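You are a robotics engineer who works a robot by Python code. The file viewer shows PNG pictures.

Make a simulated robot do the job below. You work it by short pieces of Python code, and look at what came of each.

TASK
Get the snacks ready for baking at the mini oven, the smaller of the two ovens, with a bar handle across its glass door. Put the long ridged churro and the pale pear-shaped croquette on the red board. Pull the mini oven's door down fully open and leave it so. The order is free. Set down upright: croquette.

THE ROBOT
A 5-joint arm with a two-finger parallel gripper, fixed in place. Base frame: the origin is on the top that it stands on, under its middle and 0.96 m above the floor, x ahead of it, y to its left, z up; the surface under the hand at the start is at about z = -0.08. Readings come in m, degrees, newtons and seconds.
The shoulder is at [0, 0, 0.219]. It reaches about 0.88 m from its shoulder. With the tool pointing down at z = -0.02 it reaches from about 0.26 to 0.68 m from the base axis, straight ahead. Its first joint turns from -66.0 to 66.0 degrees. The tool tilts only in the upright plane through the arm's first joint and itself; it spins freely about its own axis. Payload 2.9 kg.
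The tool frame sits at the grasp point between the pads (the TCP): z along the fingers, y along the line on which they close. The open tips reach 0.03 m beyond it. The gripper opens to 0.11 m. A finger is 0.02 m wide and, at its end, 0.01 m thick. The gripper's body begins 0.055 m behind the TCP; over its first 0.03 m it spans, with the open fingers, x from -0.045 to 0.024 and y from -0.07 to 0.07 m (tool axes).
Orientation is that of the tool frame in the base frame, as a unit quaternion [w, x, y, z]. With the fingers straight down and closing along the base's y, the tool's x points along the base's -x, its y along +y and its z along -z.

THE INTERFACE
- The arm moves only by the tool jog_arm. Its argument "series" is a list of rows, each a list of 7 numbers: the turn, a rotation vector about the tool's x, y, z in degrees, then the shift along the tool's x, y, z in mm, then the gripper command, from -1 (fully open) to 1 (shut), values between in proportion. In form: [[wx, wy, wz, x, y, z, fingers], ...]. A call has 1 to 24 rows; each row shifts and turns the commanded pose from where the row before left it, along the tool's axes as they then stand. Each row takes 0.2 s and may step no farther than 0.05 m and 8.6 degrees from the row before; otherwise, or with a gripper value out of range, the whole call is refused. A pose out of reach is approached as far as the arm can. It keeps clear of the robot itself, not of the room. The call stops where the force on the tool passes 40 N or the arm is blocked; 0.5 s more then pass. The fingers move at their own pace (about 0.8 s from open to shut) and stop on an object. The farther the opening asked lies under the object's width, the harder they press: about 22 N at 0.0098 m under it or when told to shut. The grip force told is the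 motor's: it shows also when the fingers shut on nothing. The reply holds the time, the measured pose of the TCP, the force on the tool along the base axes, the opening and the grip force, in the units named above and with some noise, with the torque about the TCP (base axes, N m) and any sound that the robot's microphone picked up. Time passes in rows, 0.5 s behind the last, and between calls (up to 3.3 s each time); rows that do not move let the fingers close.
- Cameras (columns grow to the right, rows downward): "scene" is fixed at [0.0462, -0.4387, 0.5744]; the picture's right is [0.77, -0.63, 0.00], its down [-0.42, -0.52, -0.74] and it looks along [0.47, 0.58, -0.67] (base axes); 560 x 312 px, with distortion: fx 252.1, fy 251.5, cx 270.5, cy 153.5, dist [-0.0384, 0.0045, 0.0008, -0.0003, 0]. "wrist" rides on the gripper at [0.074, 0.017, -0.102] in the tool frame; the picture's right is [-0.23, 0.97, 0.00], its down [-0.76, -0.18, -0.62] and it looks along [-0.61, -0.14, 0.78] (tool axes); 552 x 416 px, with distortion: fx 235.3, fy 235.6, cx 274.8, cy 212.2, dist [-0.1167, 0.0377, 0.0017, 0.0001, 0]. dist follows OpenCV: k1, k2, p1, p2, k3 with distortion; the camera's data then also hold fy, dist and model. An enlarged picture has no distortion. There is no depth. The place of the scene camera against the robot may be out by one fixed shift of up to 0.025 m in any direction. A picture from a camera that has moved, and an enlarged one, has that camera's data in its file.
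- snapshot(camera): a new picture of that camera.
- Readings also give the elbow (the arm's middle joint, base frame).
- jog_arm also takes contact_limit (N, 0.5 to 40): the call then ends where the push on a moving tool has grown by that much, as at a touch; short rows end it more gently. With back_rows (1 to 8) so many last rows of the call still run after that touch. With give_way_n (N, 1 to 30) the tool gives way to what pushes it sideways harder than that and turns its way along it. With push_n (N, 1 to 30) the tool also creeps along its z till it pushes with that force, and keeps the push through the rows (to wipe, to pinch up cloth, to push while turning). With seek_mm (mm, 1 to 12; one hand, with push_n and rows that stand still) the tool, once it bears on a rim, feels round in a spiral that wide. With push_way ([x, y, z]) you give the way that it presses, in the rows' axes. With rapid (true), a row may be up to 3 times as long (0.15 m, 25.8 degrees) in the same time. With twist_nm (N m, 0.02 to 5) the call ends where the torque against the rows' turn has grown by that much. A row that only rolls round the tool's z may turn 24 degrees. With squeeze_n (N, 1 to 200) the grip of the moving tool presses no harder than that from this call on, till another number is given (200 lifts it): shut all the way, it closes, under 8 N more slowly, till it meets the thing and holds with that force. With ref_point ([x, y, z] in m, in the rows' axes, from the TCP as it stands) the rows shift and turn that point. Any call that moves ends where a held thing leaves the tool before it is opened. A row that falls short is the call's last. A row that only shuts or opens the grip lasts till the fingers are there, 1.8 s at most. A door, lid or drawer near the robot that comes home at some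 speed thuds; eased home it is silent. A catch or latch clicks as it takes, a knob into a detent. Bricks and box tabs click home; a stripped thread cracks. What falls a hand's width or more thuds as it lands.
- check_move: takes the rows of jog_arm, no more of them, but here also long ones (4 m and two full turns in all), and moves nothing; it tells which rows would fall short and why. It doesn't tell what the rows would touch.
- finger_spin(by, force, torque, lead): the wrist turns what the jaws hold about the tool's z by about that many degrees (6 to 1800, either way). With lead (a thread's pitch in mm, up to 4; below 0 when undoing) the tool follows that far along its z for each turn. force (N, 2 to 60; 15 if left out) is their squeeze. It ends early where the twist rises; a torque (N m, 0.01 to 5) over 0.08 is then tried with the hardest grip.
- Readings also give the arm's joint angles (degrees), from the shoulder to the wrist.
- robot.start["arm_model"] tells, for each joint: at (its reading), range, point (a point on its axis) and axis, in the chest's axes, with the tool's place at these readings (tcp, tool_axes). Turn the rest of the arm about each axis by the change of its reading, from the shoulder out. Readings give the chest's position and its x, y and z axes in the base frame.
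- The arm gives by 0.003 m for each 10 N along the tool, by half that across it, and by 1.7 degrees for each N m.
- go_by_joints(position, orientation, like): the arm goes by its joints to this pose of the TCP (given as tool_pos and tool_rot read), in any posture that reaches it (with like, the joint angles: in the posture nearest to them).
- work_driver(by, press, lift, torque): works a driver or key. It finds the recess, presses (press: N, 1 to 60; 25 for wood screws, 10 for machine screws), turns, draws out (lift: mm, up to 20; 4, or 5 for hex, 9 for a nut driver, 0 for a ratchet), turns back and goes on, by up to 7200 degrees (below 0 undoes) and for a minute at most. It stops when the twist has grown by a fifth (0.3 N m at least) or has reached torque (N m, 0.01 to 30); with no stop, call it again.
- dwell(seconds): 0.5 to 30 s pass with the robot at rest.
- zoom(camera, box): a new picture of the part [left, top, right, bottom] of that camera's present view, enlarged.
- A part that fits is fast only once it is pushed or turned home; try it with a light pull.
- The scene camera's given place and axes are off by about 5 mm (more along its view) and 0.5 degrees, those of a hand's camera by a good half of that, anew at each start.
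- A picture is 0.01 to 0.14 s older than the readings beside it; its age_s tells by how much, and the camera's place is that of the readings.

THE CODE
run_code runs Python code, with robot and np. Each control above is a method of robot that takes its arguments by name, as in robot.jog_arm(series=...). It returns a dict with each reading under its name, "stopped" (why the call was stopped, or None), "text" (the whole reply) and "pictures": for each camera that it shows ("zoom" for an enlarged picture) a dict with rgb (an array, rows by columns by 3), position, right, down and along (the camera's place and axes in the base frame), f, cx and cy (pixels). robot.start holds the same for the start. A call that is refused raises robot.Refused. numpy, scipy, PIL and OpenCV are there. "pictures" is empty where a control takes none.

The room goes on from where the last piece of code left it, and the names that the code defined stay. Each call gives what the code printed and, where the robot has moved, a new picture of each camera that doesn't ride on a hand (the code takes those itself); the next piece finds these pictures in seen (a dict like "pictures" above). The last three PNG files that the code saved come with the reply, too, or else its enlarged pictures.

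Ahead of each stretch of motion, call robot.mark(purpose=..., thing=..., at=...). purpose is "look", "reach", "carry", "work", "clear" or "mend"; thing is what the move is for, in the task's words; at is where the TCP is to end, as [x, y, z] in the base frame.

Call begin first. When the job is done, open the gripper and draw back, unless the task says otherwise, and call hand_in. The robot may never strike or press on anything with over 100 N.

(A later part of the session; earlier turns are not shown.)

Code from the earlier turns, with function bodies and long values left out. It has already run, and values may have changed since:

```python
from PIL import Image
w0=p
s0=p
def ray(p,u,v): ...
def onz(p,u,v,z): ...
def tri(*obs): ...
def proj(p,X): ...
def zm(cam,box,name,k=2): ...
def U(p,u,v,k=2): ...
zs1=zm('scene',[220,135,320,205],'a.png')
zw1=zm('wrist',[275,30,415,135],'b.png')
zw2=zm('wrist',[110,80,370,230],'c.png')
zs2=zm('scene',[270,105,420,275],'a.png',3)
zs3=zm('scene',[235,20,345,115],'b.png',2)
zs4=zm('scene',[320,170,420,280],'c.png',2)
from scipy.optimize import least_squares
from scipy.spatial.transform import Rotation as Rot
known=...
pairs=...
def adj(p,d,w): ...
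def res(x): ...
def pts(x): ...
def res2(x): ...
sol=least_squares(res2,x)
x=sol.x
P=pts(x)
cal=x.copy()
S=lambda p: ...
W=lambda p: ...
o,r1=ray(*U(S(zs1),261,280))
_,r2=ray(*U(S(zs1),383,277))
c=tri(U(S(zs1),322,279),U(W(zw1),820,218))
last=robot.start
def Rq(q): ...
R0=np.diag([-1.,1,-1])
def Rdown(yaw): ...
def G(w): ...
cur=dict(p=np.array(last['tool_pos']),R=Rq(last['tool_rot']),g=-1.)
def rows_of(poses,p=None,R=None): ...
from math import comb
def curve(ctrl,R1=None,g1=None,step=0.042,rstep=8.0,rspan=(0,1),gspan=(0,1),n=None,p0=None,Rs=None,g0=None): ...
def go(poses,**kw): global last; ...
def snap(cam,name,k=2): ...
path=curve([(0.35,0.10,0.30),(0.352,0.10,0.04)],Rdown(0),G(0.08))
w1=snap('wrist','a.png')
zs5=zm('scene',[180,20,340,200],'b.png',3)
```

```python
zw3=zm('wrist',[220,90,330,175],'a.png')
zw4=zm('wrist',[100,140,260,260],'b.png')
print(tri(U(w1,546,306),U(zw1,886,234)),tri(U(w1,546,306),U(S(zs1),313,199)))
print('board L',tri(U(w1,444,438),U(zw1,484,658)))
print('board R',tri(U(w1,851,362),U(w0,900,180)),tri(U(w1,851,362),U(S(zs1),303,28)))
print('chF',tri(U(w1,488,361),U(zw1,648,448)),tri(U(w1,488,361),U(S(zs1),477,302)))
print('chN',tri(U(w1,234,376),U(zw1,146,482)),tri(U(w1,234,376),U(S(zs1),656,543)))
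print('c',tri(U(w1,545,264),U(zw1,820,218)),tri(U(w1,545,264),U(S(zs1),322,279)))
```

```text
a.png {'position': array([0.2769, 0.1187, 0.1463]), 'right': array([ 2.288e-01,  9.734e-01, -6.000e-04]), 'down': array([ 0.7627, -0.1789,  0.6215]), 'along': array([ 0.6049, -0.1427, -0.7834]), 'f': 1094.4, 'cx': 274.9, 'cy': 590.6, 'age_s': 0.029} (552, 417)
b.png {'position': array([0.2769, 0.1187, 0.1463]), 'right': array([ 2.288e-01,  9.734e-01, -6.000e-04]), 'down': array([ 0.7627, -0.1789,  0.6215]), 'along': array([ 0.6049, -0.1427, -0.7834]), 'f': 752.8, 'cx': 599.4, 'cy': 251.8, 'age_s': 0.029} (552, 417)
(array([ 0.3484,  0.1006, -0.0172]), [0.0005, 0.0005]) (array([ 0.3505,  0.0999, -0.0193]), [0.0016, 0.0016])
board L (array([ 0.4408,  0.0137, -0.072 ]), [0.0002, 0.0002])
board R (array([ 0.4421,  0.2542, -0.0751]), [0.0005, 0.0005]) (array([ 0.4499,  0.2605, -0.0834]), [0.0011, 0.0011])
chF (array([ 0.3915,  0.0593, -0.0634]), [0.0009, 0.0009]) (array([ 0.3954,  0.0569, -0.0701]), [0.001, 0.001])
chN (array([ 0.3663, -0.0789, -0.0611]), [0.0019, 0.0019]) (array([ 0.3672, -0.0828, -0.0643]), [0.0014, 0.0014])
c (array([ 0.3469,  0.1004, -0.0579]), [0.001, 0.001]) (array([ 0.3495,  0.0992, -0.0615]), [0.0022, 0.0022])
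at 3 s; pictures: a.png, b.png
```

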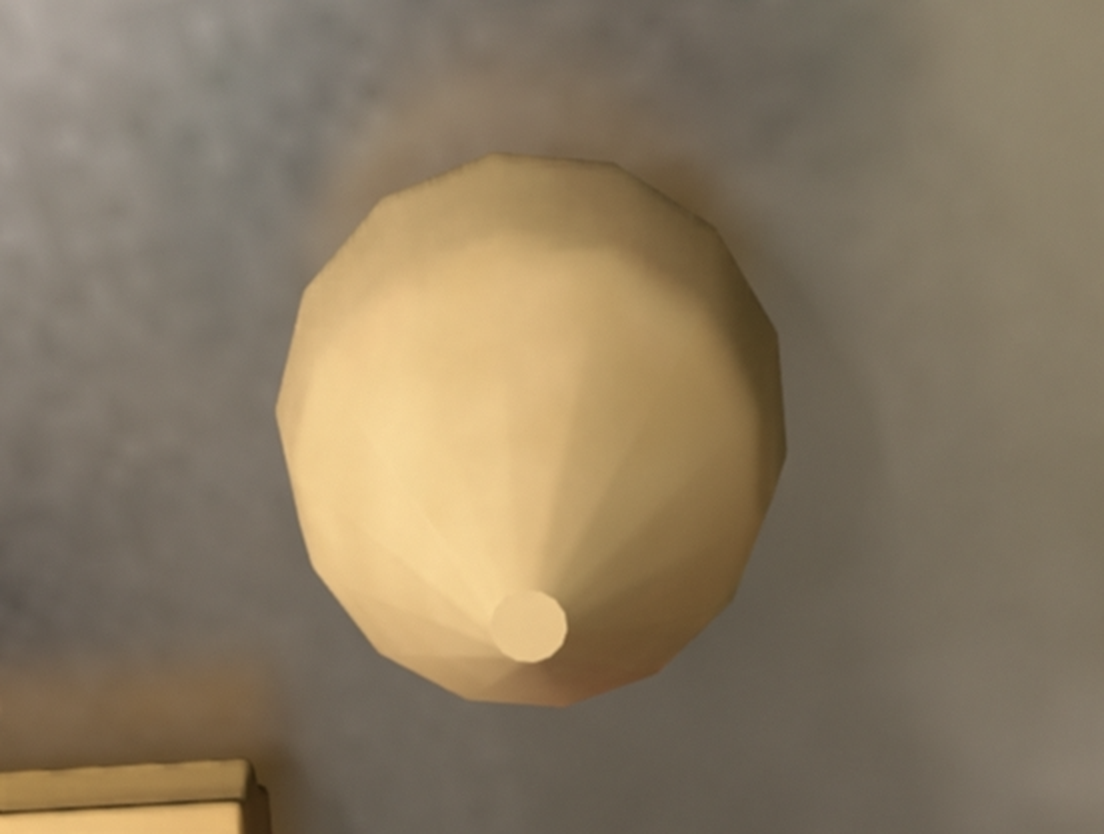

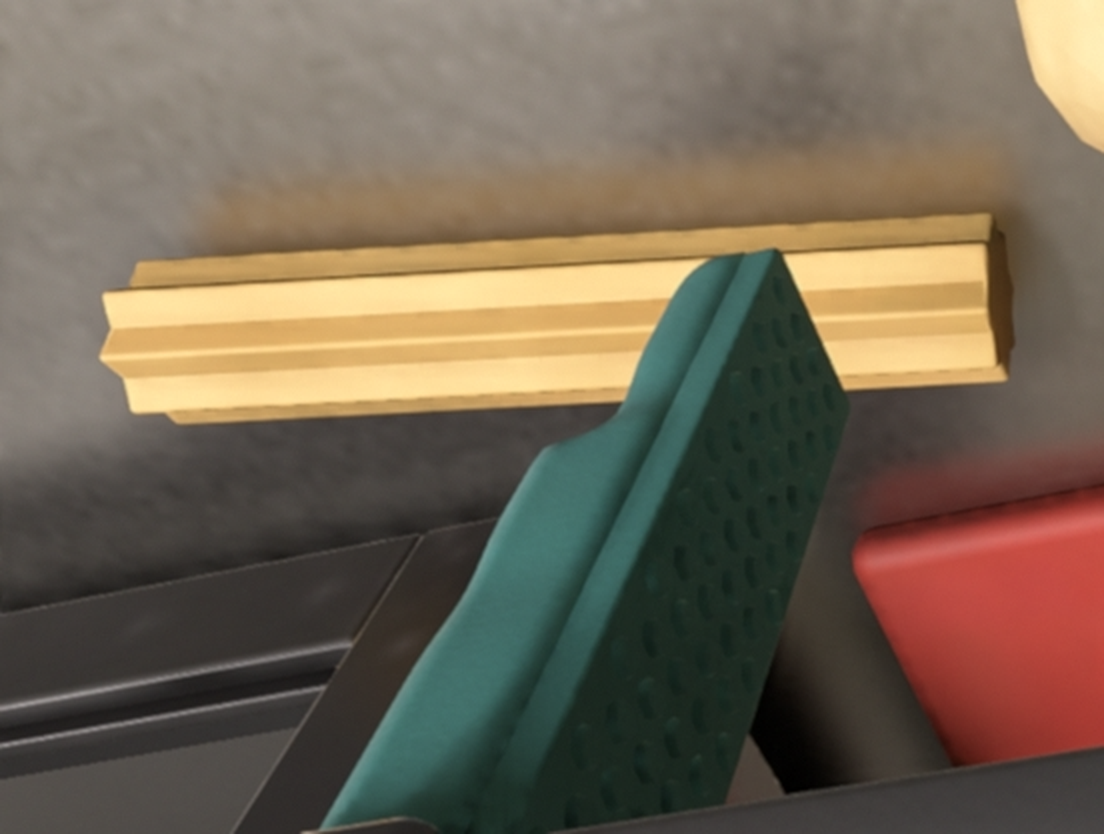

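```python
T=np.array(last['tool_pos']);Rm=Rq(last['tool_rot'])
for t,o in [((0.01,-0.04,0.03),U(zw4,778,249)),((-0.01,-0.04,0.03),U(zw4,850,402)),((0.01,0.04,0.03),U(w1,683,290)),((-0.01,0.04,0.03),U(w1,685,345))]:
    X=T+Rm@np.array(t);print(X.round(4),onz(*o,X[2]).round(4))
print(tri(U(zw3,529,626),U(zw1,886,234)),tri(U(zw3,529,626),U(S(zs1),313,199)))
go(curve([(0.3495,0.1,-0.043)],step=0.03))
go([(cur['p'],cur['R'],1.0)],squeeze_n=10)
w2=snap('wrist','a.png')
zs6=zm('scene',[210,115,300,195],'b.png',2)
```

```text
[0.3414 0.0603 0.0117] [0.3392 0.0604 0.0117]
[0.3614 0.0603 0.0117] [0.3585 0.0606 0.0117]
[0.3414 0.1403 0.0117] [0.3393 0.1452 0.0117]
[0.3614 0.1403 0.0117] [0.3586 0.1445 0.0117]
(array([ 0.3483,  0.1004, -0.0168]), [0.0005, 0.0005]) (array([ 0.3505,  0.0997, -0.0191]), [0.0015, 0.0015])
clock: 4.2
tool_pos: [0.3481, 0.1007, -0.0431]
tool_rot: [-0.001, 0.0, 1.0, 0.0]
contact_force: [0.9, 0.1, 0.0]
moment: [-0.01, 0.01, 0.0]
finger_gap: 0.0802
finger_force: 0.0
joint angles: [-16.0, 37.5, 0.0, 124.4, 0.0, 18.2, 16.1]
elbow: [0.2217, 0.0612, 0.4739]
joints allow a turn about the tool's z of: [150.0, -180.0]
chest position: [0.0005, 0.0004, 0.2179]
chest axes: [[1.0, 0.0, 0.0], [0.0, 1.0, 0.0], [0.0, 0.0, 1.0]]
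err mm [-1.4  0.7 -0.1] deg [-0.    0.11  0.  ]
clock: 6.3
tool_pos: [0.3486, 0.1002, -0.0439]
tool_rot: [-0.001, 0.0, 1.0, 0.0]
contact_force: [-0.9, -0.1, 0.1]
mean force: [-0.05, 0.03, 0.02]
moment: [0.03, 0.02, 0.01]
finger_gap: 0.0471
finger_force: 8.0
joint angles: [-16.0, 37.4, 0.0, 124.4, 0.0, 18.3, 16.1]
elbow: [0.2204, 0.064, 0.4706]
joints allow a turn about the tool's z of: [150.0, -180.0]
chest position: [0.0005, 0.0004, 0.2179]
chest axes: [[1.0, 0.0, 0.0], [0.0, 1.0, 0.0], [0.0, 0.0, 1.0]]
err mm [-0.9  0.2 -0.9] deg [-0.    0.11  0.  ]
b.png {'position': array([ 0.0464, -0.4387,  0.5744]), 'right': array([ 0.7748, -0.6323,  0.    ]), 'down': array([-0.4223, -0.5175, -0.7442]), 'along': array([ 0.4705,  0.5766, -0.6679]), 'f': 977.5, 'cx': 340.3, 'cy': 150.0, 'age_s': 0.039} (560, 312)
at 6 s; pictures: scene, a.png, b.png
```

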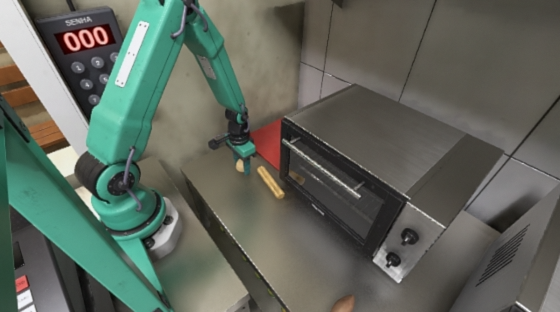

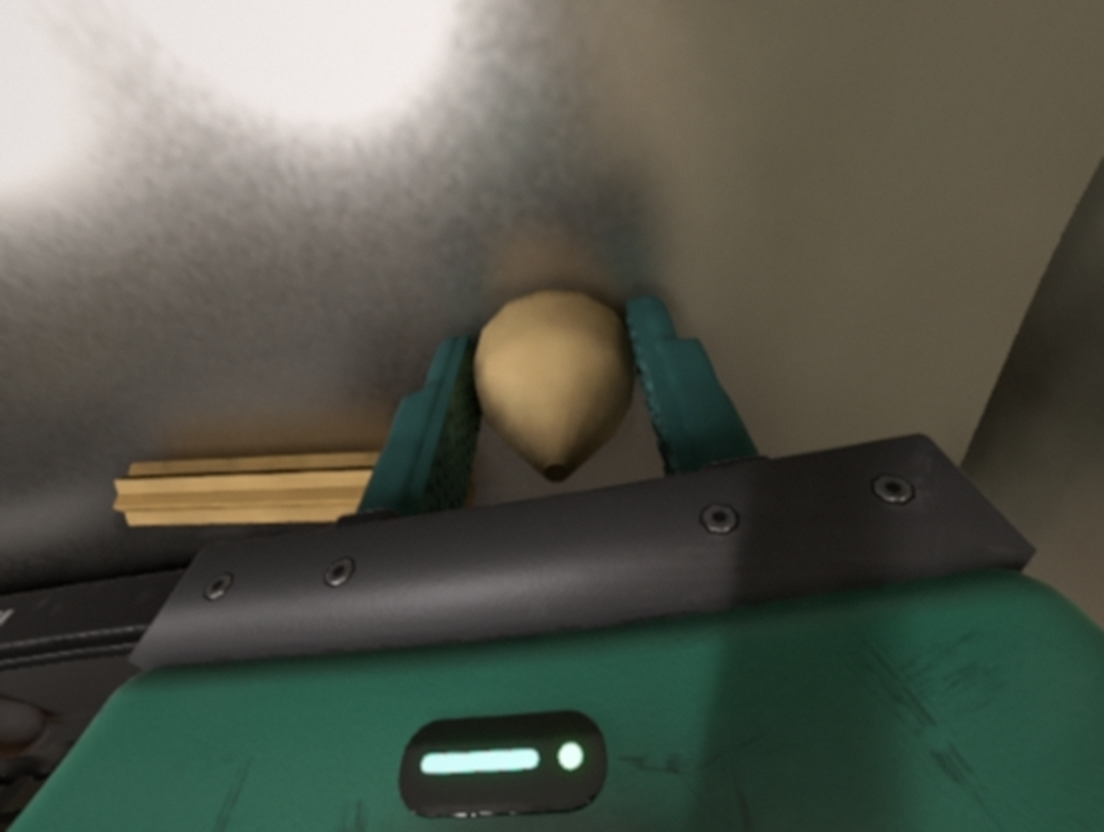

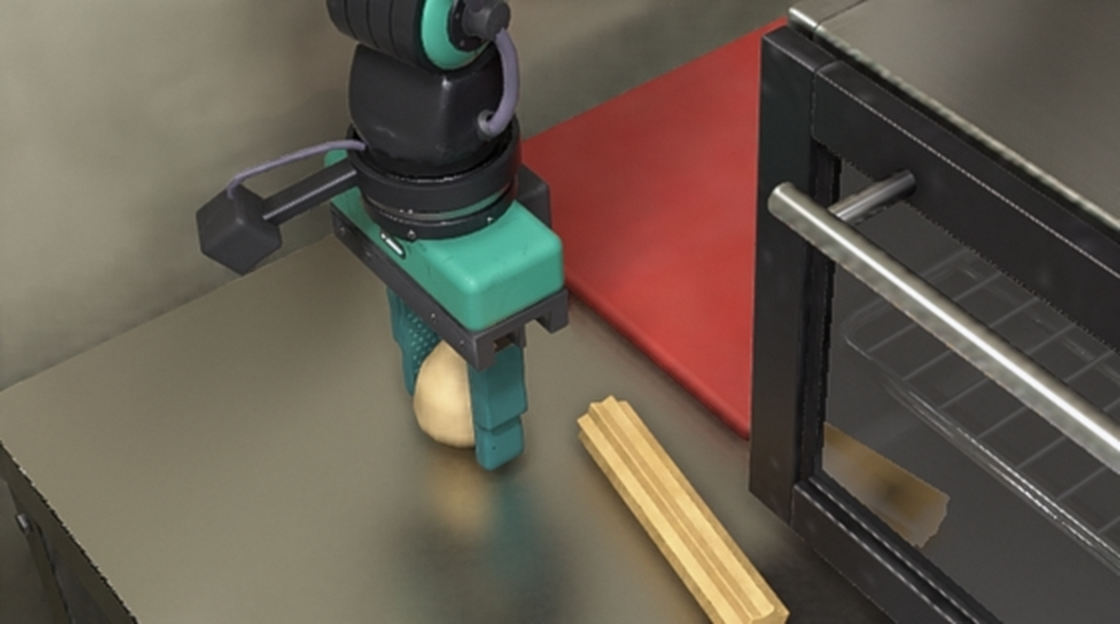

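```python
robot.mark(purpose="carry",thing="croquette",at=[0.595,0.135,-0.034])
path=curve([(0.35,0.10,0.05),(0.595,0.135,0.07),(0.595,0.135,-0.021)],step=0.038)
print(robot.check_move(series=rows_of(path))['text'])
r=go(path)
if not r['stopped']:
    p=cur['p'].copy()
    go([(p+[0,0,-0.002*i],cur['R'],1.0) for i in range(1,10)],contact_limit=2.0)
w3=snap('wrist','a.png')
```

```text
every row is in reach
clock: 8.9
tool_pos: [0.5944, 0.1347, -0.0194]
tool_rot: [-0.001, 0.0, 1.0, 0.0]
contact_force: [0.1, 0.0, -1.2]
moment: [0.01, -0.04, -0.01]
finger_gap: 0.0469
finger_force: 11.0
joint angles: [-12.8, 62.3, 0.0, 62.4, 0.0, 55.4, 12.9]
elbow: [0.3067, 0.0711, 0.3521]
joints allow a turn about the tool's z of: [160.0, -180.0]
chest position: [0.0005, 0.0004, 0.2179]
chest axes: [[1.0, 0.0, 0.0], [0.0, 1.0, 0.0], [0.0, 0.0, 1.0]]
err mm [-0.6 -0.3  1.6] deg [-0.    0.11  0.  ]
clock: 10.9
tool_pos: [0.5965, 0.1367, -0.0309]
tool_rot: [-0.001, 0.0, 1.0, 0.0]
contact_force: [0.7, 0.0, -0.5]
moment: [0.01, 0.0, -0.01]
finger_gap: 0.0469
finger_force: 10.7
joint angles: [-12.9, 63.7, 0.0, 61.9, 0.0, 54.6, 13.0]
elbow: [0.3088, 0.0722, 0.3475]
joints allow a turn about the tool's z of: [160.0, -180.0]
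chest position: [0.0005, 0.0004, 0.2179]
chest axes: [[1.0, 0.0, 0.0], [0.0, 1.0, 0.0], [0.0, 0.0, 1.0]]
stopped in row 8: the force on the tool changed by as much as was asked; the commanded pose now lies on the row's line, as far along as the tool got
err mm [1.5 1.7 8.1] deg [-0.    0.11  0.  ]
at 11 s; pictures: scene, a.png
```

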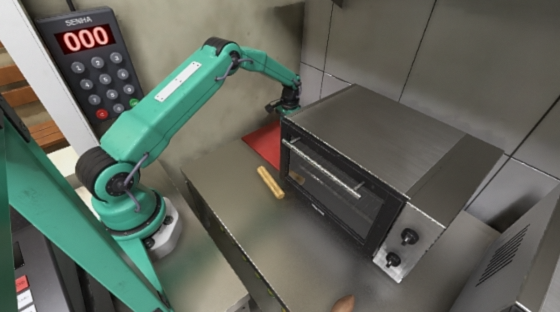

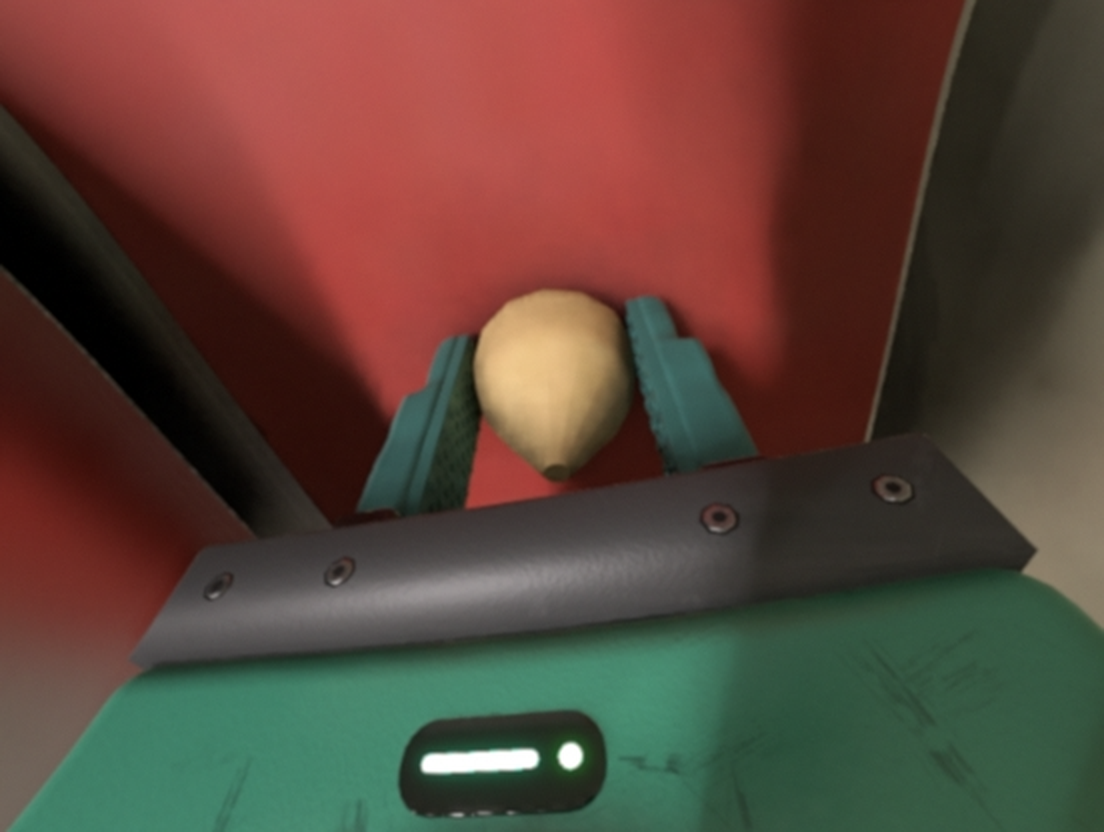

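```python
Wc=np.array([0.3515,0.1003,0.243]);ax=np.array([np.sin(np.radians(16)),-np.cos(np.radians(16)),0])
for d in (0,0.02,0.03,0.04,0.05): print(d,proj(S(zs5),Wc+ax*d)[0]*3)
robot.mark(purpose="clear",thing="croquette",at=[0.596,0.136,0.04])
cur['p']=np.array([0.595,0.135,-0.031]);cur['R']=Rdown(0)
go([(cur['p'],cur['R'],G(0.072))])
robot.mark(purpose="reach",thing="churro",at=[0.389,0.03,-0.045])
p=cur['p'].copy()
up=[(p+[0,0,d],cur['R'],G(0.072)) for d in (0.012,0.036,0.066)]
rest=curve([(0.595,0.135,0.11),(0.40,0.09,0.10),(0.390,0.05,0.02)],Rdown(79.5),G(0.052),p0=up[-1][0],rspan=(0.03,0.95),gspan=(0.2,0.8),step=0.04,rstep=8.3)
path=up+rest
print(len(path),robot.check_move(series=rows_of(path))['text'])
for q,Q,g in path: print(q.round(3),(q+Q@[0.074,0.017,-0.102]).round(3),(q+Q@[0.024,-0.06,-0.06]).round(3))
```

```text
0 [708.88297402 351.45033454]
0.02 [737.96986124 361.48756234]
0.03 [752.79196026 366.60233393]
0.04 [767.80460591 371.78285886]
0.05 [783.01149636 377.03041328]
clock: 11.4
tool_pos: [0.5947, 0.136, -0.0311]
tool_rot: [-0.001, 0.0, 1.0, 0.0]
contact_force: [-0.2, -0.3, -0.8]
mean force: [0.12, -0.03, 0.26]
moment: [0.01, -0.02, 0.0]
finger_gap: 0.072
finger_force: 0.1
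joint angles: [-12.8, 63.5, 0.0, 62.2, 0.0, 54.4, 13.0]
elbow: [0.308, 0.068, 0.3408]
joints allow a turn about the tool's z of: [160.0, -180.0]
chest position: [0.0005, 0.0004, 0.2179]
chest axes: [[1.0, 0.0, 0.0], [0.0, 1.0, 0.0], [0.0, 0.0, 1.0]]
err mm [-0.3  1.  -0.1] deg [0.   0.11 0.  ]
16 every row is in reach
[ 0.595  0.135 -0.019] [0.521 0.152 0.083] [0.571 0.075 0.041]
[0.595 0.135 0.005] [0.521 0.152 0.107] [0.571 0.075 0.065]
[0.595 0.135 0.035] [0.521 0.152 0.137] [0.571 0.075 0.095]
[0.594 0.135 0.044] [0.52  0.151 0.146] [0.57  0.075 0.104]
[0.586 0.133 0.06 ] [0.51  0.142 0.162] [0.568 0.07  0.12 ]
[0.567 0.128 0.074] [0.491 0.127 0.176] [0.558 0.064 0.134]
[0.545 0.122 0.082] [0.469 0.111 0.184] [0.544 0.057 0.142]
[0.522 0.115 0.086] [0.449 0.094 0.188] [0.53  0.051 0.146]
[0.498 0.108 0.086] [0.429 0.078 0.188] [0.515 0.046 0.146]
[0.476 0.101 0.083] [0.411 0.061 0.185] [0.501 0.041 0.143]
[0.454 0.092 0.078] [0.395 0.044 0.18 ] [0.486 0.036 0.138]
[0.433 0.083 0.07 ] [0.381 0.028 0.172] [0.472 0.032 0.13 ]
[0.414 0.073 0.058] [0.37  0.012 0.16 ] [0.46  0.028 0.118]
[0.399 0.063 0.043] [ 0.363 -0.004  0.145] [0.451 0.024 0.103]
[0.392 0.054 0.028] [ 0.362 -0.015  0.13 ] [0.446 0.02  0.088]
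[0.39 0.05 0.02] [ 0.36  -0.02   0.122] [0.445 0.015 0.08 ]
at 11 s; pictures: scene
```

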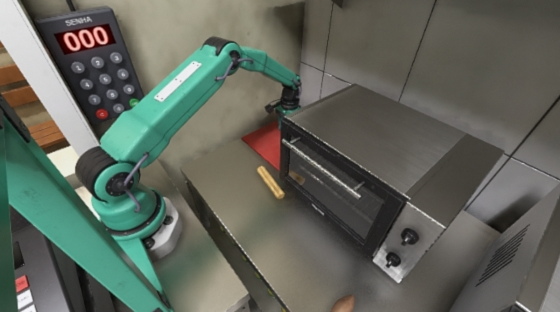

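```python
path=curve([(0.595,0.135,0.07),(0.61,0.14,0.13),(0.40,0.10,0.12),(0.391,0.05,0.015)],Rdown(79.5),G(0.052),rspan=(0.2,1.0),gspan=(0.35,0.85),step=0.04,rstep=8.3)
print(len(path),robot.check_move(series=rows_of(path))['text'])
print(min(np.linalg.norm((q+Q@[0.074,0.017,-0.102])[:2]-[0.413,-0.02]) for q,Q,g in path))
for q,Q,g in path[:6]: print(q.round(3))
go(path)
w4=snap('wrist','a.png')
zs7=zm('scene',[210,90,330,210],'b.png',2)
```

```text
14 every row is in reach
0.05220185102243987
[ 0.595  0.135 -0.02 ]
[0.595 0.135 0.002]
[0.593 0.135 0.031]
[0.586 0.134 0.059]
[0.569 0.13  0.081]
[0.544 0.124 0.094]
clock: 14.6
tool_pos: [0.3912, 0.0513, 0.0159]
tool_rot: [0.002, -0.639, 0.769, 0.0]
contact_force: [-0.3, -0.3, 0.4]
moment: [0.02, -0.02, -0.02]
finger_gap: 0.0521
finger_force: 0.0
joint angles: [-7.5, 30.8, 0.0, 119.3, 0.0, 29.7, -71.9]
elbow: [0.1972, 0.0238, 0.4947]
joints allow a turn about the tool's z of: [240.0, -100.0]
chest position: [0.0005, 0.0004, 0.2179]
chest axes: [[1.0, 0.0, 0.0], [0.0, 1.0, 0.0], [0.0, 0.0, 1.0]]
err mm [0.2 1.3 0.9] deg [ 0.15 -0.18 -0.05]
b.png {'position': array([ 0.0464, -0.4387,  0.5744]), 'right': array([ 0.7748, -0.6323,  0.    ]), 'down': array([-0.4223, -0.5175, -0.7442]), 'along': array([ 0.4705,  0.5766, -0.6679]), 'f': 650.7, 'cx': 281.2, 'cy': 165.0, 'age_s': 0.032} (560, 312)
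at 15 s; pictures: scene, a.png, b.png
```

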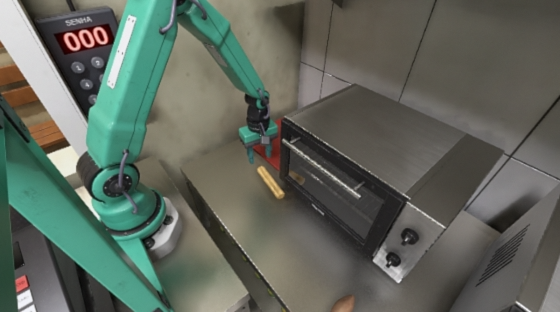

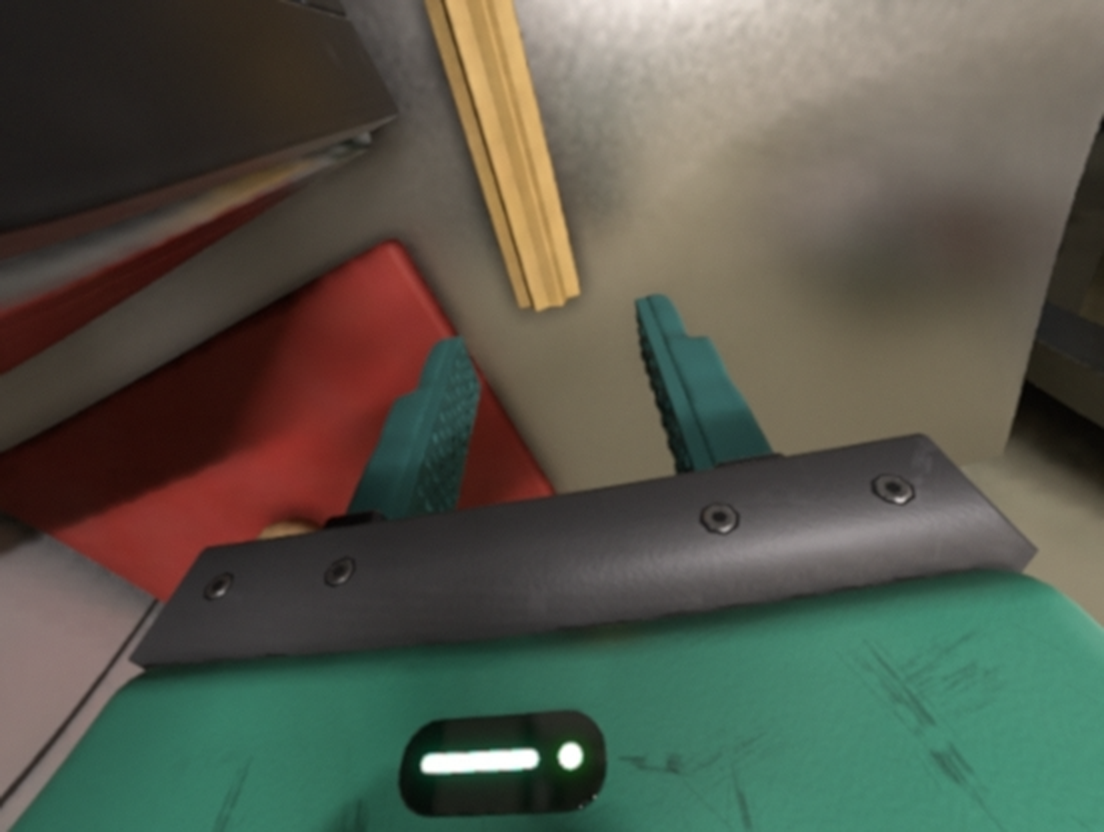

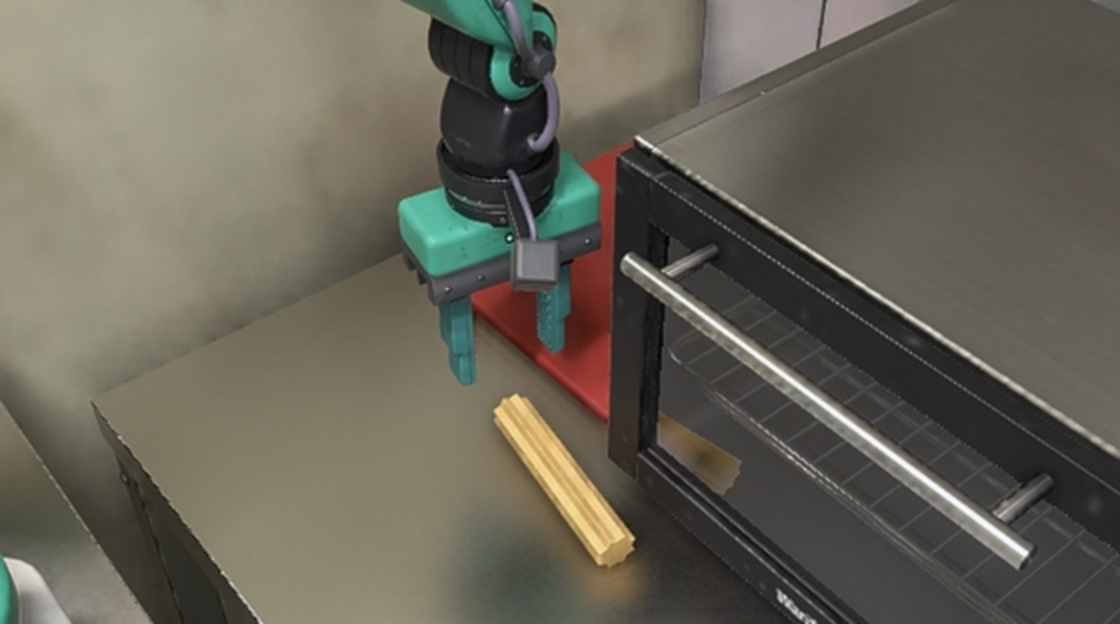

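```python
for uv in [(426,0),(515,0),(519,307),(580,293)]: print(onz(*U(w4,*uv),-0.067).round(4))
print('door corner',tri(U(w4,398,116),U(zw1,362,593)),tri(U(w4,398,116),U(S(zs1),643,381)))
print('board',tri(U(w4,394,240),U(w1,444,438)))
T=np.array(last['tool_pos']);Rm=Rq(last['tool_rot'])
for uv in [(205,548),(922,434),(130,662),(1036,550)]:
    o,r_=ray(*U(w4,*uv));o=Rm.T@(o-T);r_=Rm.T@r_;print('rail',(o+r_*(0.024-o[0])/r_[0]).round(4))
zw5=zm('wrist',[140,20,230,100],'a.png')
```

```text
[ 0.386  -0.0496 -0.067 ]
[ 0.361  -0.0382 -0.067 ]
[ 0.405   0.0557 -0.067 ]
[ 0.379   0.0603 -0.067 ]
door corner (array([ 0.4051, -0.0249, -0.0416]), [0.0007, 0.0007]) (array([ 0.4097, -0.0263, -0.0561]), [0.0012, 0.0012])
board (array([ 0.4426,  0.0113, -0.0764]), [0.0012, 0.0012])
rail [ 0.024  -0.0522 -0.0571]
rail [ 0.024   0.0595 -0.0575]
rail [ 0.024  -0.052  -0.0765]
rail [ 0.024   0.0598 -0.0763]
a.png {'position': array([ 0.3584, -0.0162,  0.1187]), 'right': array([-0.915 ,  0.4035, -0.0021]), 'down': array([0.3139, 0.715 , 0.6247]), 'along': array([ 0.2537,  0.5709, -0.7809]), 'f': 1028.9, 'cx': 700.7, 'cy': 923.4, 'age_s': 0.026} (552, 417)
at 15 s; pictures: a.png
```

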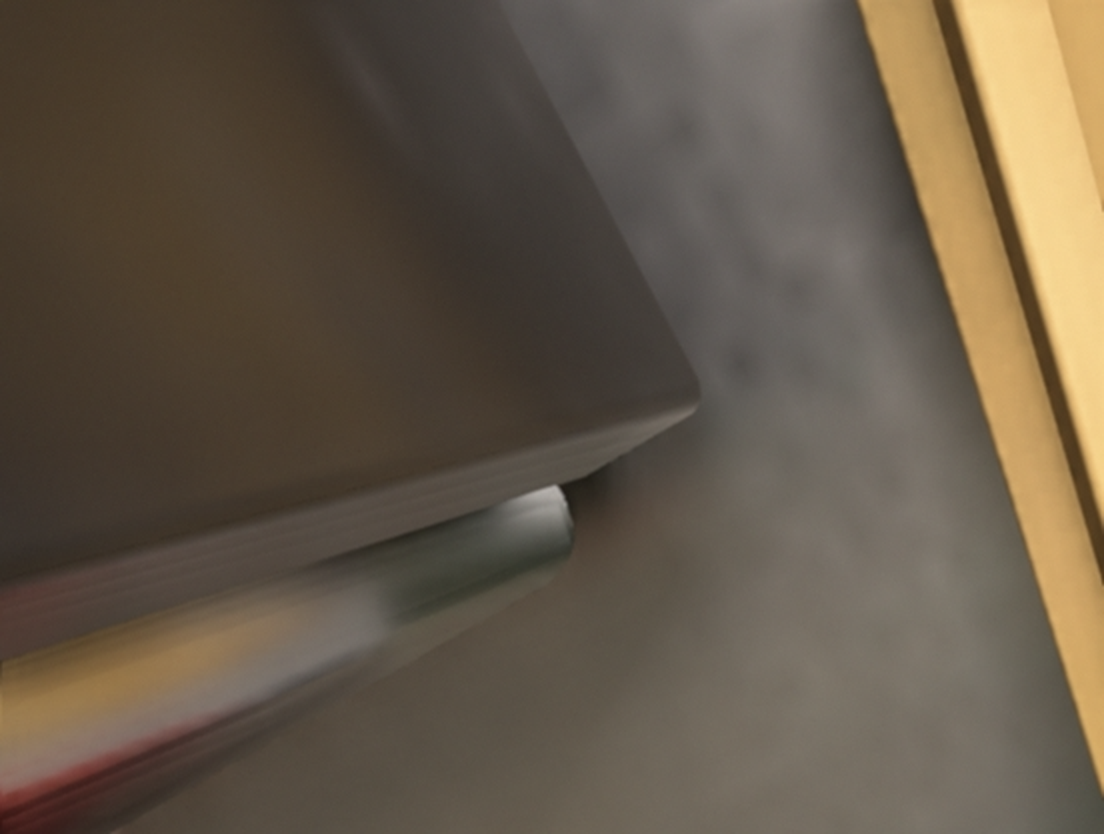

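```python
robot.mark(purpose="reach",thing="churro",at=[0.3885,0.025,-0.0475])
r=go(curve([(0.389,0.027,-0.015),(0.3885,0.025,-0.0475)],step=0.022))
if not r['stopped'] and np.linalg.norm(r['contact_force'])<4:
    go([(cur['p'],cur['R'],1.0)],squeeze_n=14)
w5=snap('wrist','a.png')
zs8=zm('scene',[220,110,320,210],'b.png',2)
```

```text
clock: 16.0
tool_pos: [0.3885, 0.0236, -0.0471]
tool_rot: [0.0, -0.638, 0.77, -0.001]
contact_force: [0.5, 0.5, -0.8]
moment: [0.03, -0.02, 0.04]
finger_gap: 0.0521
finger_force: 0.0
joint angles: [-3.6, 40.0, 0.0, 119.1, 0.0, 20.8, -75.7]
elbow: [0.2394, 0.0151, 0.4597]
joints allow a turn about the tool's z of: [240.0, -90.0]
chest position: [0.0005, 0.0004, 0.2179]
chest axes: [[1.0, 0.0, 0.0], [0.0, 1.0, 0.0], [0.0, 0.0, 1.0]]
err mm [ 0.  -1.4  0.4] deg [-0.09 -0.07 -0.21]
clock: 17.5
tool_pos: [0.3877, 0.0257, -0.0476]
tool_rot: [0.001, -0.638, 0.77, -0.002]
contact_force: [-0.8, -1.2, -0.2]
mean force: [-0.09, -0.4, 0.16]
moment: [0.06, -0.03, 0.0]
finger_gap: 0.0254
finger_force: 12.0
joint angles: [-3.7, 39.9, 0.0, 119.2, 0.0, 20.7, -75.6]
elbow: [0.2406, 0.0153, 0.4606]
joints allow a turn about the tool's z of: [240.0, -90.0]
chest position: [0.0005, 0.0004, 0.2179]
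chest axes: [[1.0, 0.0, 0.0], [0.0, 1.0, 0.0], [0.0, 0.0, 1.0]]
err mm [-0.8  0.7 -0.1] deg [-0.1  -0.23 -0.21]
b.png {'position': array([ 0.0464, -0.4387,  0.5744]), 'right': array([ 0.7748, -0.6323,  0.    ]), 'down': array([-0.4223, -0.5175, -0.7442]), 'along': array([ 0.4705,  0.5766, -0.6679]), 'f': 782.3, 'cx': 281.6, 'cy': 135.6, 'age_s': 0.041} (560, 312)
at 18 s; pictures: scene, a.png, b.png
```

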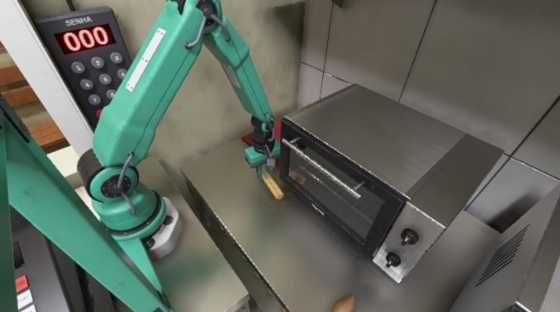

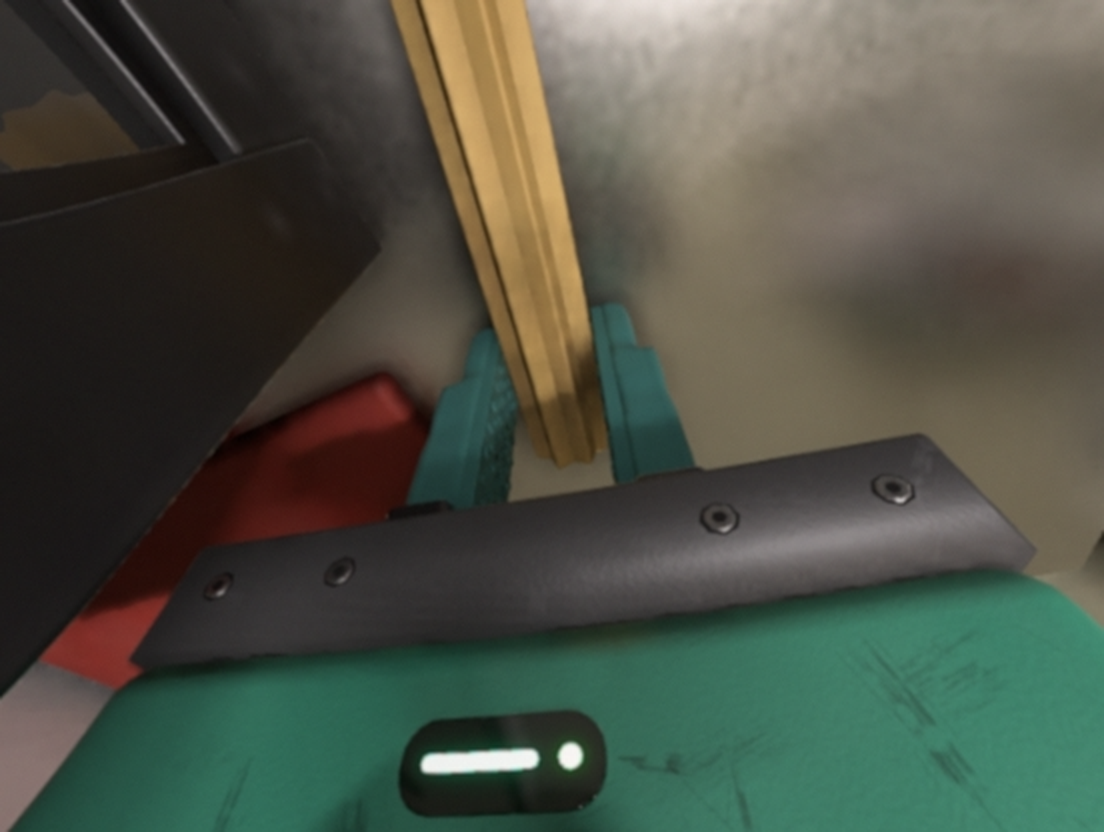

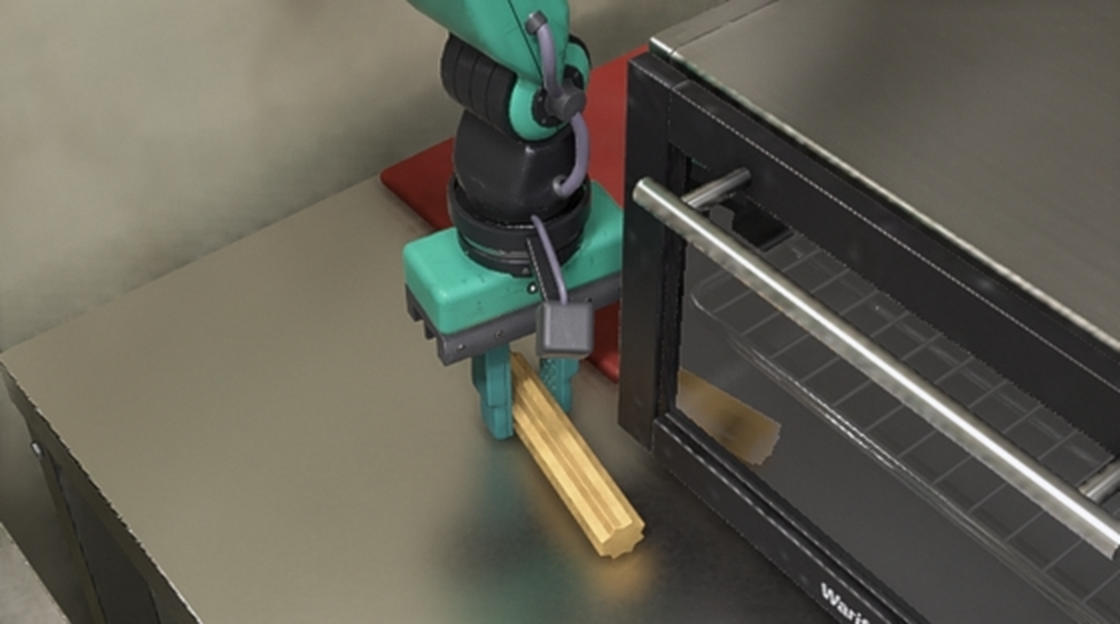

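```python
robot.mark(purpose="carry",thing="churro",at=[0.503,0.168,-0.036])
path=curve([(0.386,0.027,0.02),(0.385,0.15,0.03),(0.503,0.168,0.04),(0.503,0.168,-0.024)],step=0.03)
print(len(path),robot.check_move(series=rows_of(path))['text'])
cl=min(np.linalg.norm(np.maximum(0,[0.411-(q+Q@[s,0,0.02])[0],(q+Q@[s,0,0.02])[1]+0.02])) for q,Q,g in path for s in np.linspace(0,0.108,12))
print('axis clearance',cl)
if cl>0.025:
    r=go(path)
    w6=snap('wrist','a.png')
    zs8=zm('scene',[220,90,320,190],'b.png',2)
```

```text
11 every row is in reach
axis clearance 0.024891760142788613
at 18 s; pictures: scene
```

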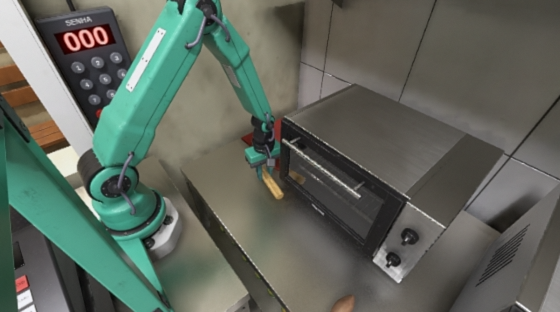

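```python
path=curve([(0.382,0.027,0.02),(0.37,0.17,0.03),(0.503,0.172,0.04),(0.503,0.168,-0.024)],step=0.03)
print(len(path),robot.check_move(series=rows_of(path))['text'])
cl=min(np.linalg.norm(np.maximum(0,[0.411-(q+Q@[s,0,0.02])[0],(q+Q@[s,0,0.02])[1]+0.02])) for q,Q,g in path for s in np.linspace(0,0.108,12))
print('axis clearance',cl)
if cl>0.025:
    r=go(path)
    w6=snap('wrist','a.png')
    zs8=zm('scene',[220,90,320,190],'b.png',2)
```

```text
11 every row is in reach
axis clearance 0.031790441982724335
clock: 20.2
tool_pos: [0.5048, 0.1693, -0.0244]
tool_rot: [0.001, -0.638, 0.77, -0.001]
contact_force: [0.6, 0.5, -1.0]
moment: [0.04, 0.0, -0.01]
finger_gap: 0.0254
finger_force: 11.9
joint angles: [-18.6, 51.0, 0.0, 87.2, 0.0, 41.7, -60.7]
elbow: [0.2675, 0.088, 0.4111]
joints allow a turn about the tool's z of: [230.0, -110.0]
chest position: [0.0005, 0.0004, 0.2179]
chest axes: [[1.0, 0.0, 0.0], [0.0, 1.0, 0.0], [0.0, 0.0, 1.0]]
err mm [ 1.8  1.3 -0.4] deg [-0.01 -0.16 -0.21]
b.png {'position': array([ 0.0464, -0.4387,  0.5744]), 'right': array([ 0.7748, -0.6323,  0.    ]), 'down': array([-0.4223, -0.5175, -0.7442]), 'along': array([ 0.4705,  0.5766, -0.6679]), 'f': 780.9, 'cx': 281.4, 'cy': 198.0, 'age_s': 0.033} (560, 312)
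at 20 s; pictures: scene, a.png, b.png
```

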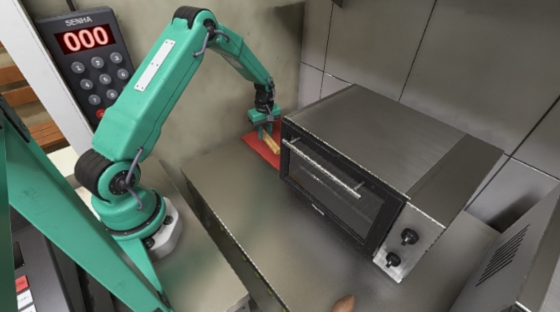

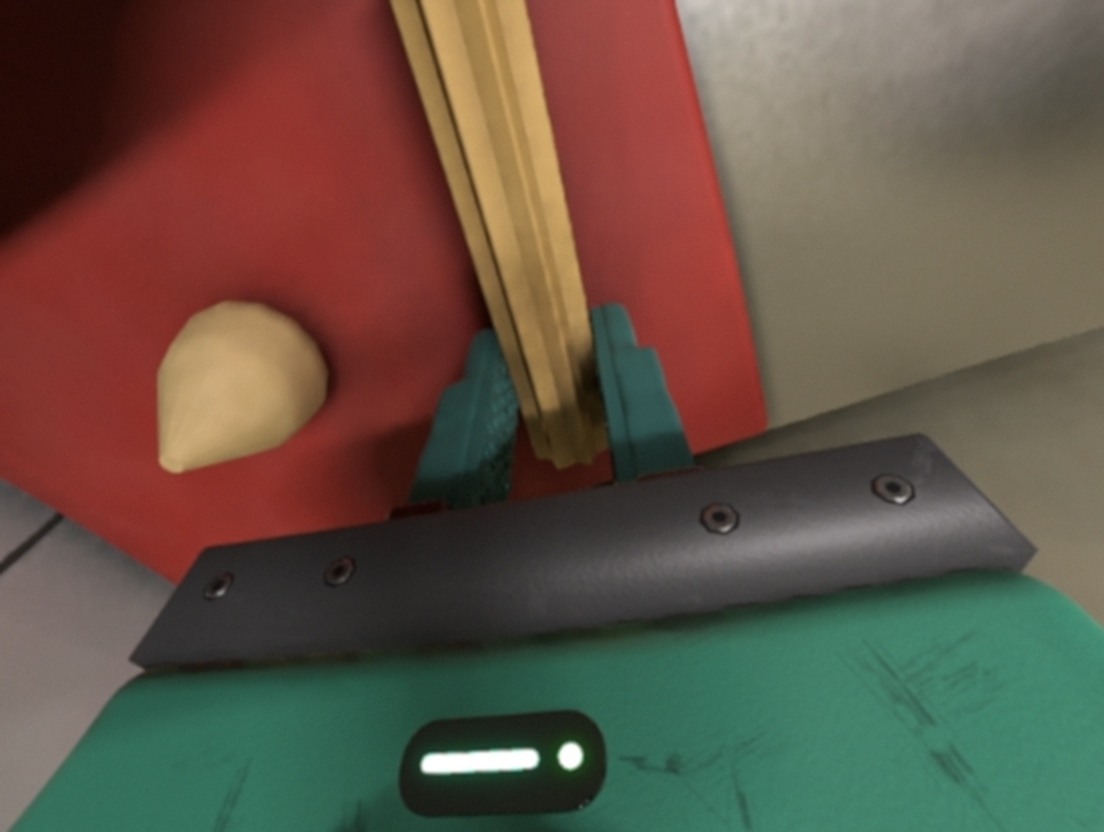

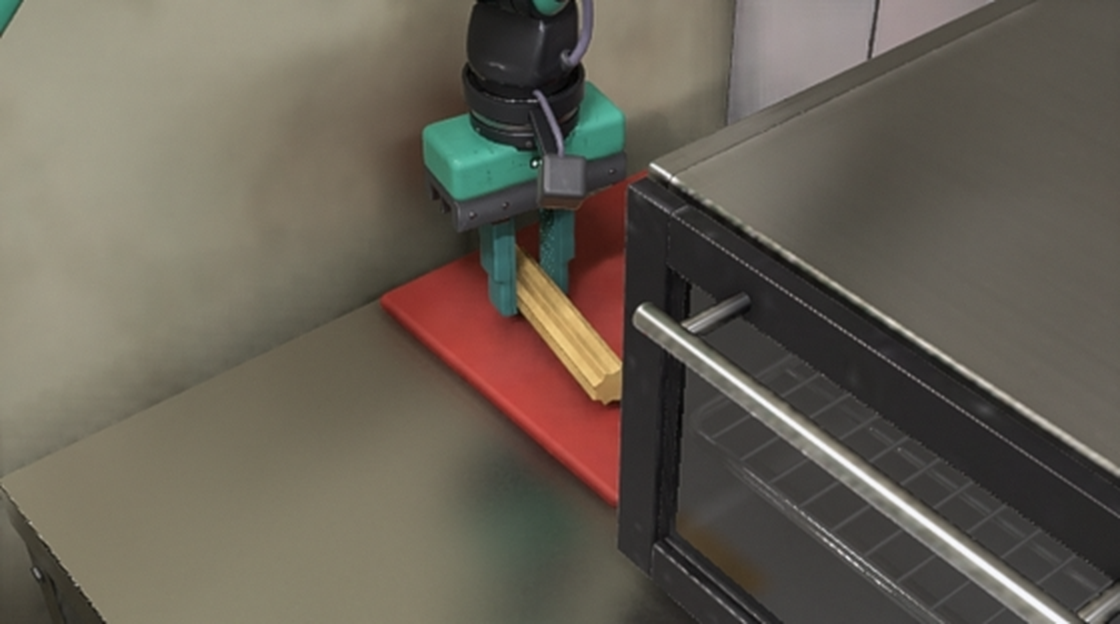

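```python
print('croq tip',onz(*U(w6,172,463),-0.006))
p=cur['p'].copy()
r=go([(p+[0,0,-0.002*i],cur['R'],1.0) for i in range(1,9)],contact_limit=2.0)
if r['tool_pos'][2]<-0.0325:
    robot.mark(purpose="clear",thing="churro",at=[0.503,0.168,0.03])
    cur['p']=np.array([p[0],p[1],cur['p'][2]]);cur['R']=Rdown(79.5)
    go([(cur['p'],cur['R'],G(0.046))])
w7=snap('wrist','a.png')
zs9=zm('scene',[345,225,405,285],'b.png',2)
zs10=zm('scene',[335,170,415,220],'c.png',2)
```

```text
croq tip [ 0.59778566  0.13416856 -0.006     ]
clock: 22.1
tool_pos: [0.5028, 0.167, -0.0358]
tool_rot: [0.001, -0.638, 0.77, 0.0]
contact_force: [0.8, 0.3, 1.0]
moment: [-0.04, 0.03, 0.01]
finger_gap: 0.0254
finger_force: 12.5
joint angles: [-18.5, 52.1, 0.0, 87.3, 0.0, 40.5, -60.8]
elbow: [0.2753, 0.0906, 0.4054]
joints allow a turn about the tool's z of: [230.0, -110.0]
chest position: [0.0005, 0.0004, 0.2179]
chest axes: [[1.0, 0.0, 0.0], [0.0, 1.0, 0.0], [0.0, 0.0, 1.0]]
stopped in row 7: the force on the tool changed by as much as was asked; the commanded pose now lies on the row's line, as far along as the tool got
err mm [-0.2 -1.   4.2] deg [ 0.07 -0.09 -0.21]
clock: 22.7
tool_pos: [0.5027, 0.167, -0.0359]
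tool_rot: [0.001, -0.638, 0.77, 0.0]
contact_force: [-0.6, 0.2, 0.0]
mean force: [0.53, -0.19, 0.33]
moment: [0.0, 0.02, 0.02]
finger_gap: 0.0462
finger_force: 0.0
joint angles: [-18.5, 52.1, 0.0, 87.3, 0.0, 40.5, -60.8]
elbow: [0.2753, 0.0906, 0.4054]
joints allow a turn about the tool's z of: [230.0, -110.0]
chest position: [0.0005, 0.0004, 0.2179]
chest axes: [[1.0, 0.0, 0.0], [0.0, 1.0, 0.0], [0.0, 0.0, 1.0]]
err mm [-0.3 -1.  -0.1] deg [ 0.07 -0.09 -0.21]
b.png {'position': array([ 0.0464, -0.4387,  0.5744]), 'right': array([ 0.7748, -0.6323,  0.    ]), 'down': array([-0.4223, -0.5175, -0.7442]), 'along': array([ 0.4705,  0.5766, -0.6679]), 'f': 1260.1, 'cx': -250.8, 'cy': -360.3, 'age_s': 0.024} (560, 312)
c.png {'position': array([ 0.0464, -0.4387,  0.5744]), 'right': array([ 0.7748, -0.6323,  0.    ]), 'down': array([-0.4223, -0.5175, -0.7442]), 'along': array([ 0.4705,  0.5766, -0.6679]), 'f': 1540.3, 'cx': -365.8, 'cy': -101.2, 'age_s': 0.024} (560, 312)
at 23 s; pictures: scene, a.png, b.png, c.png
```

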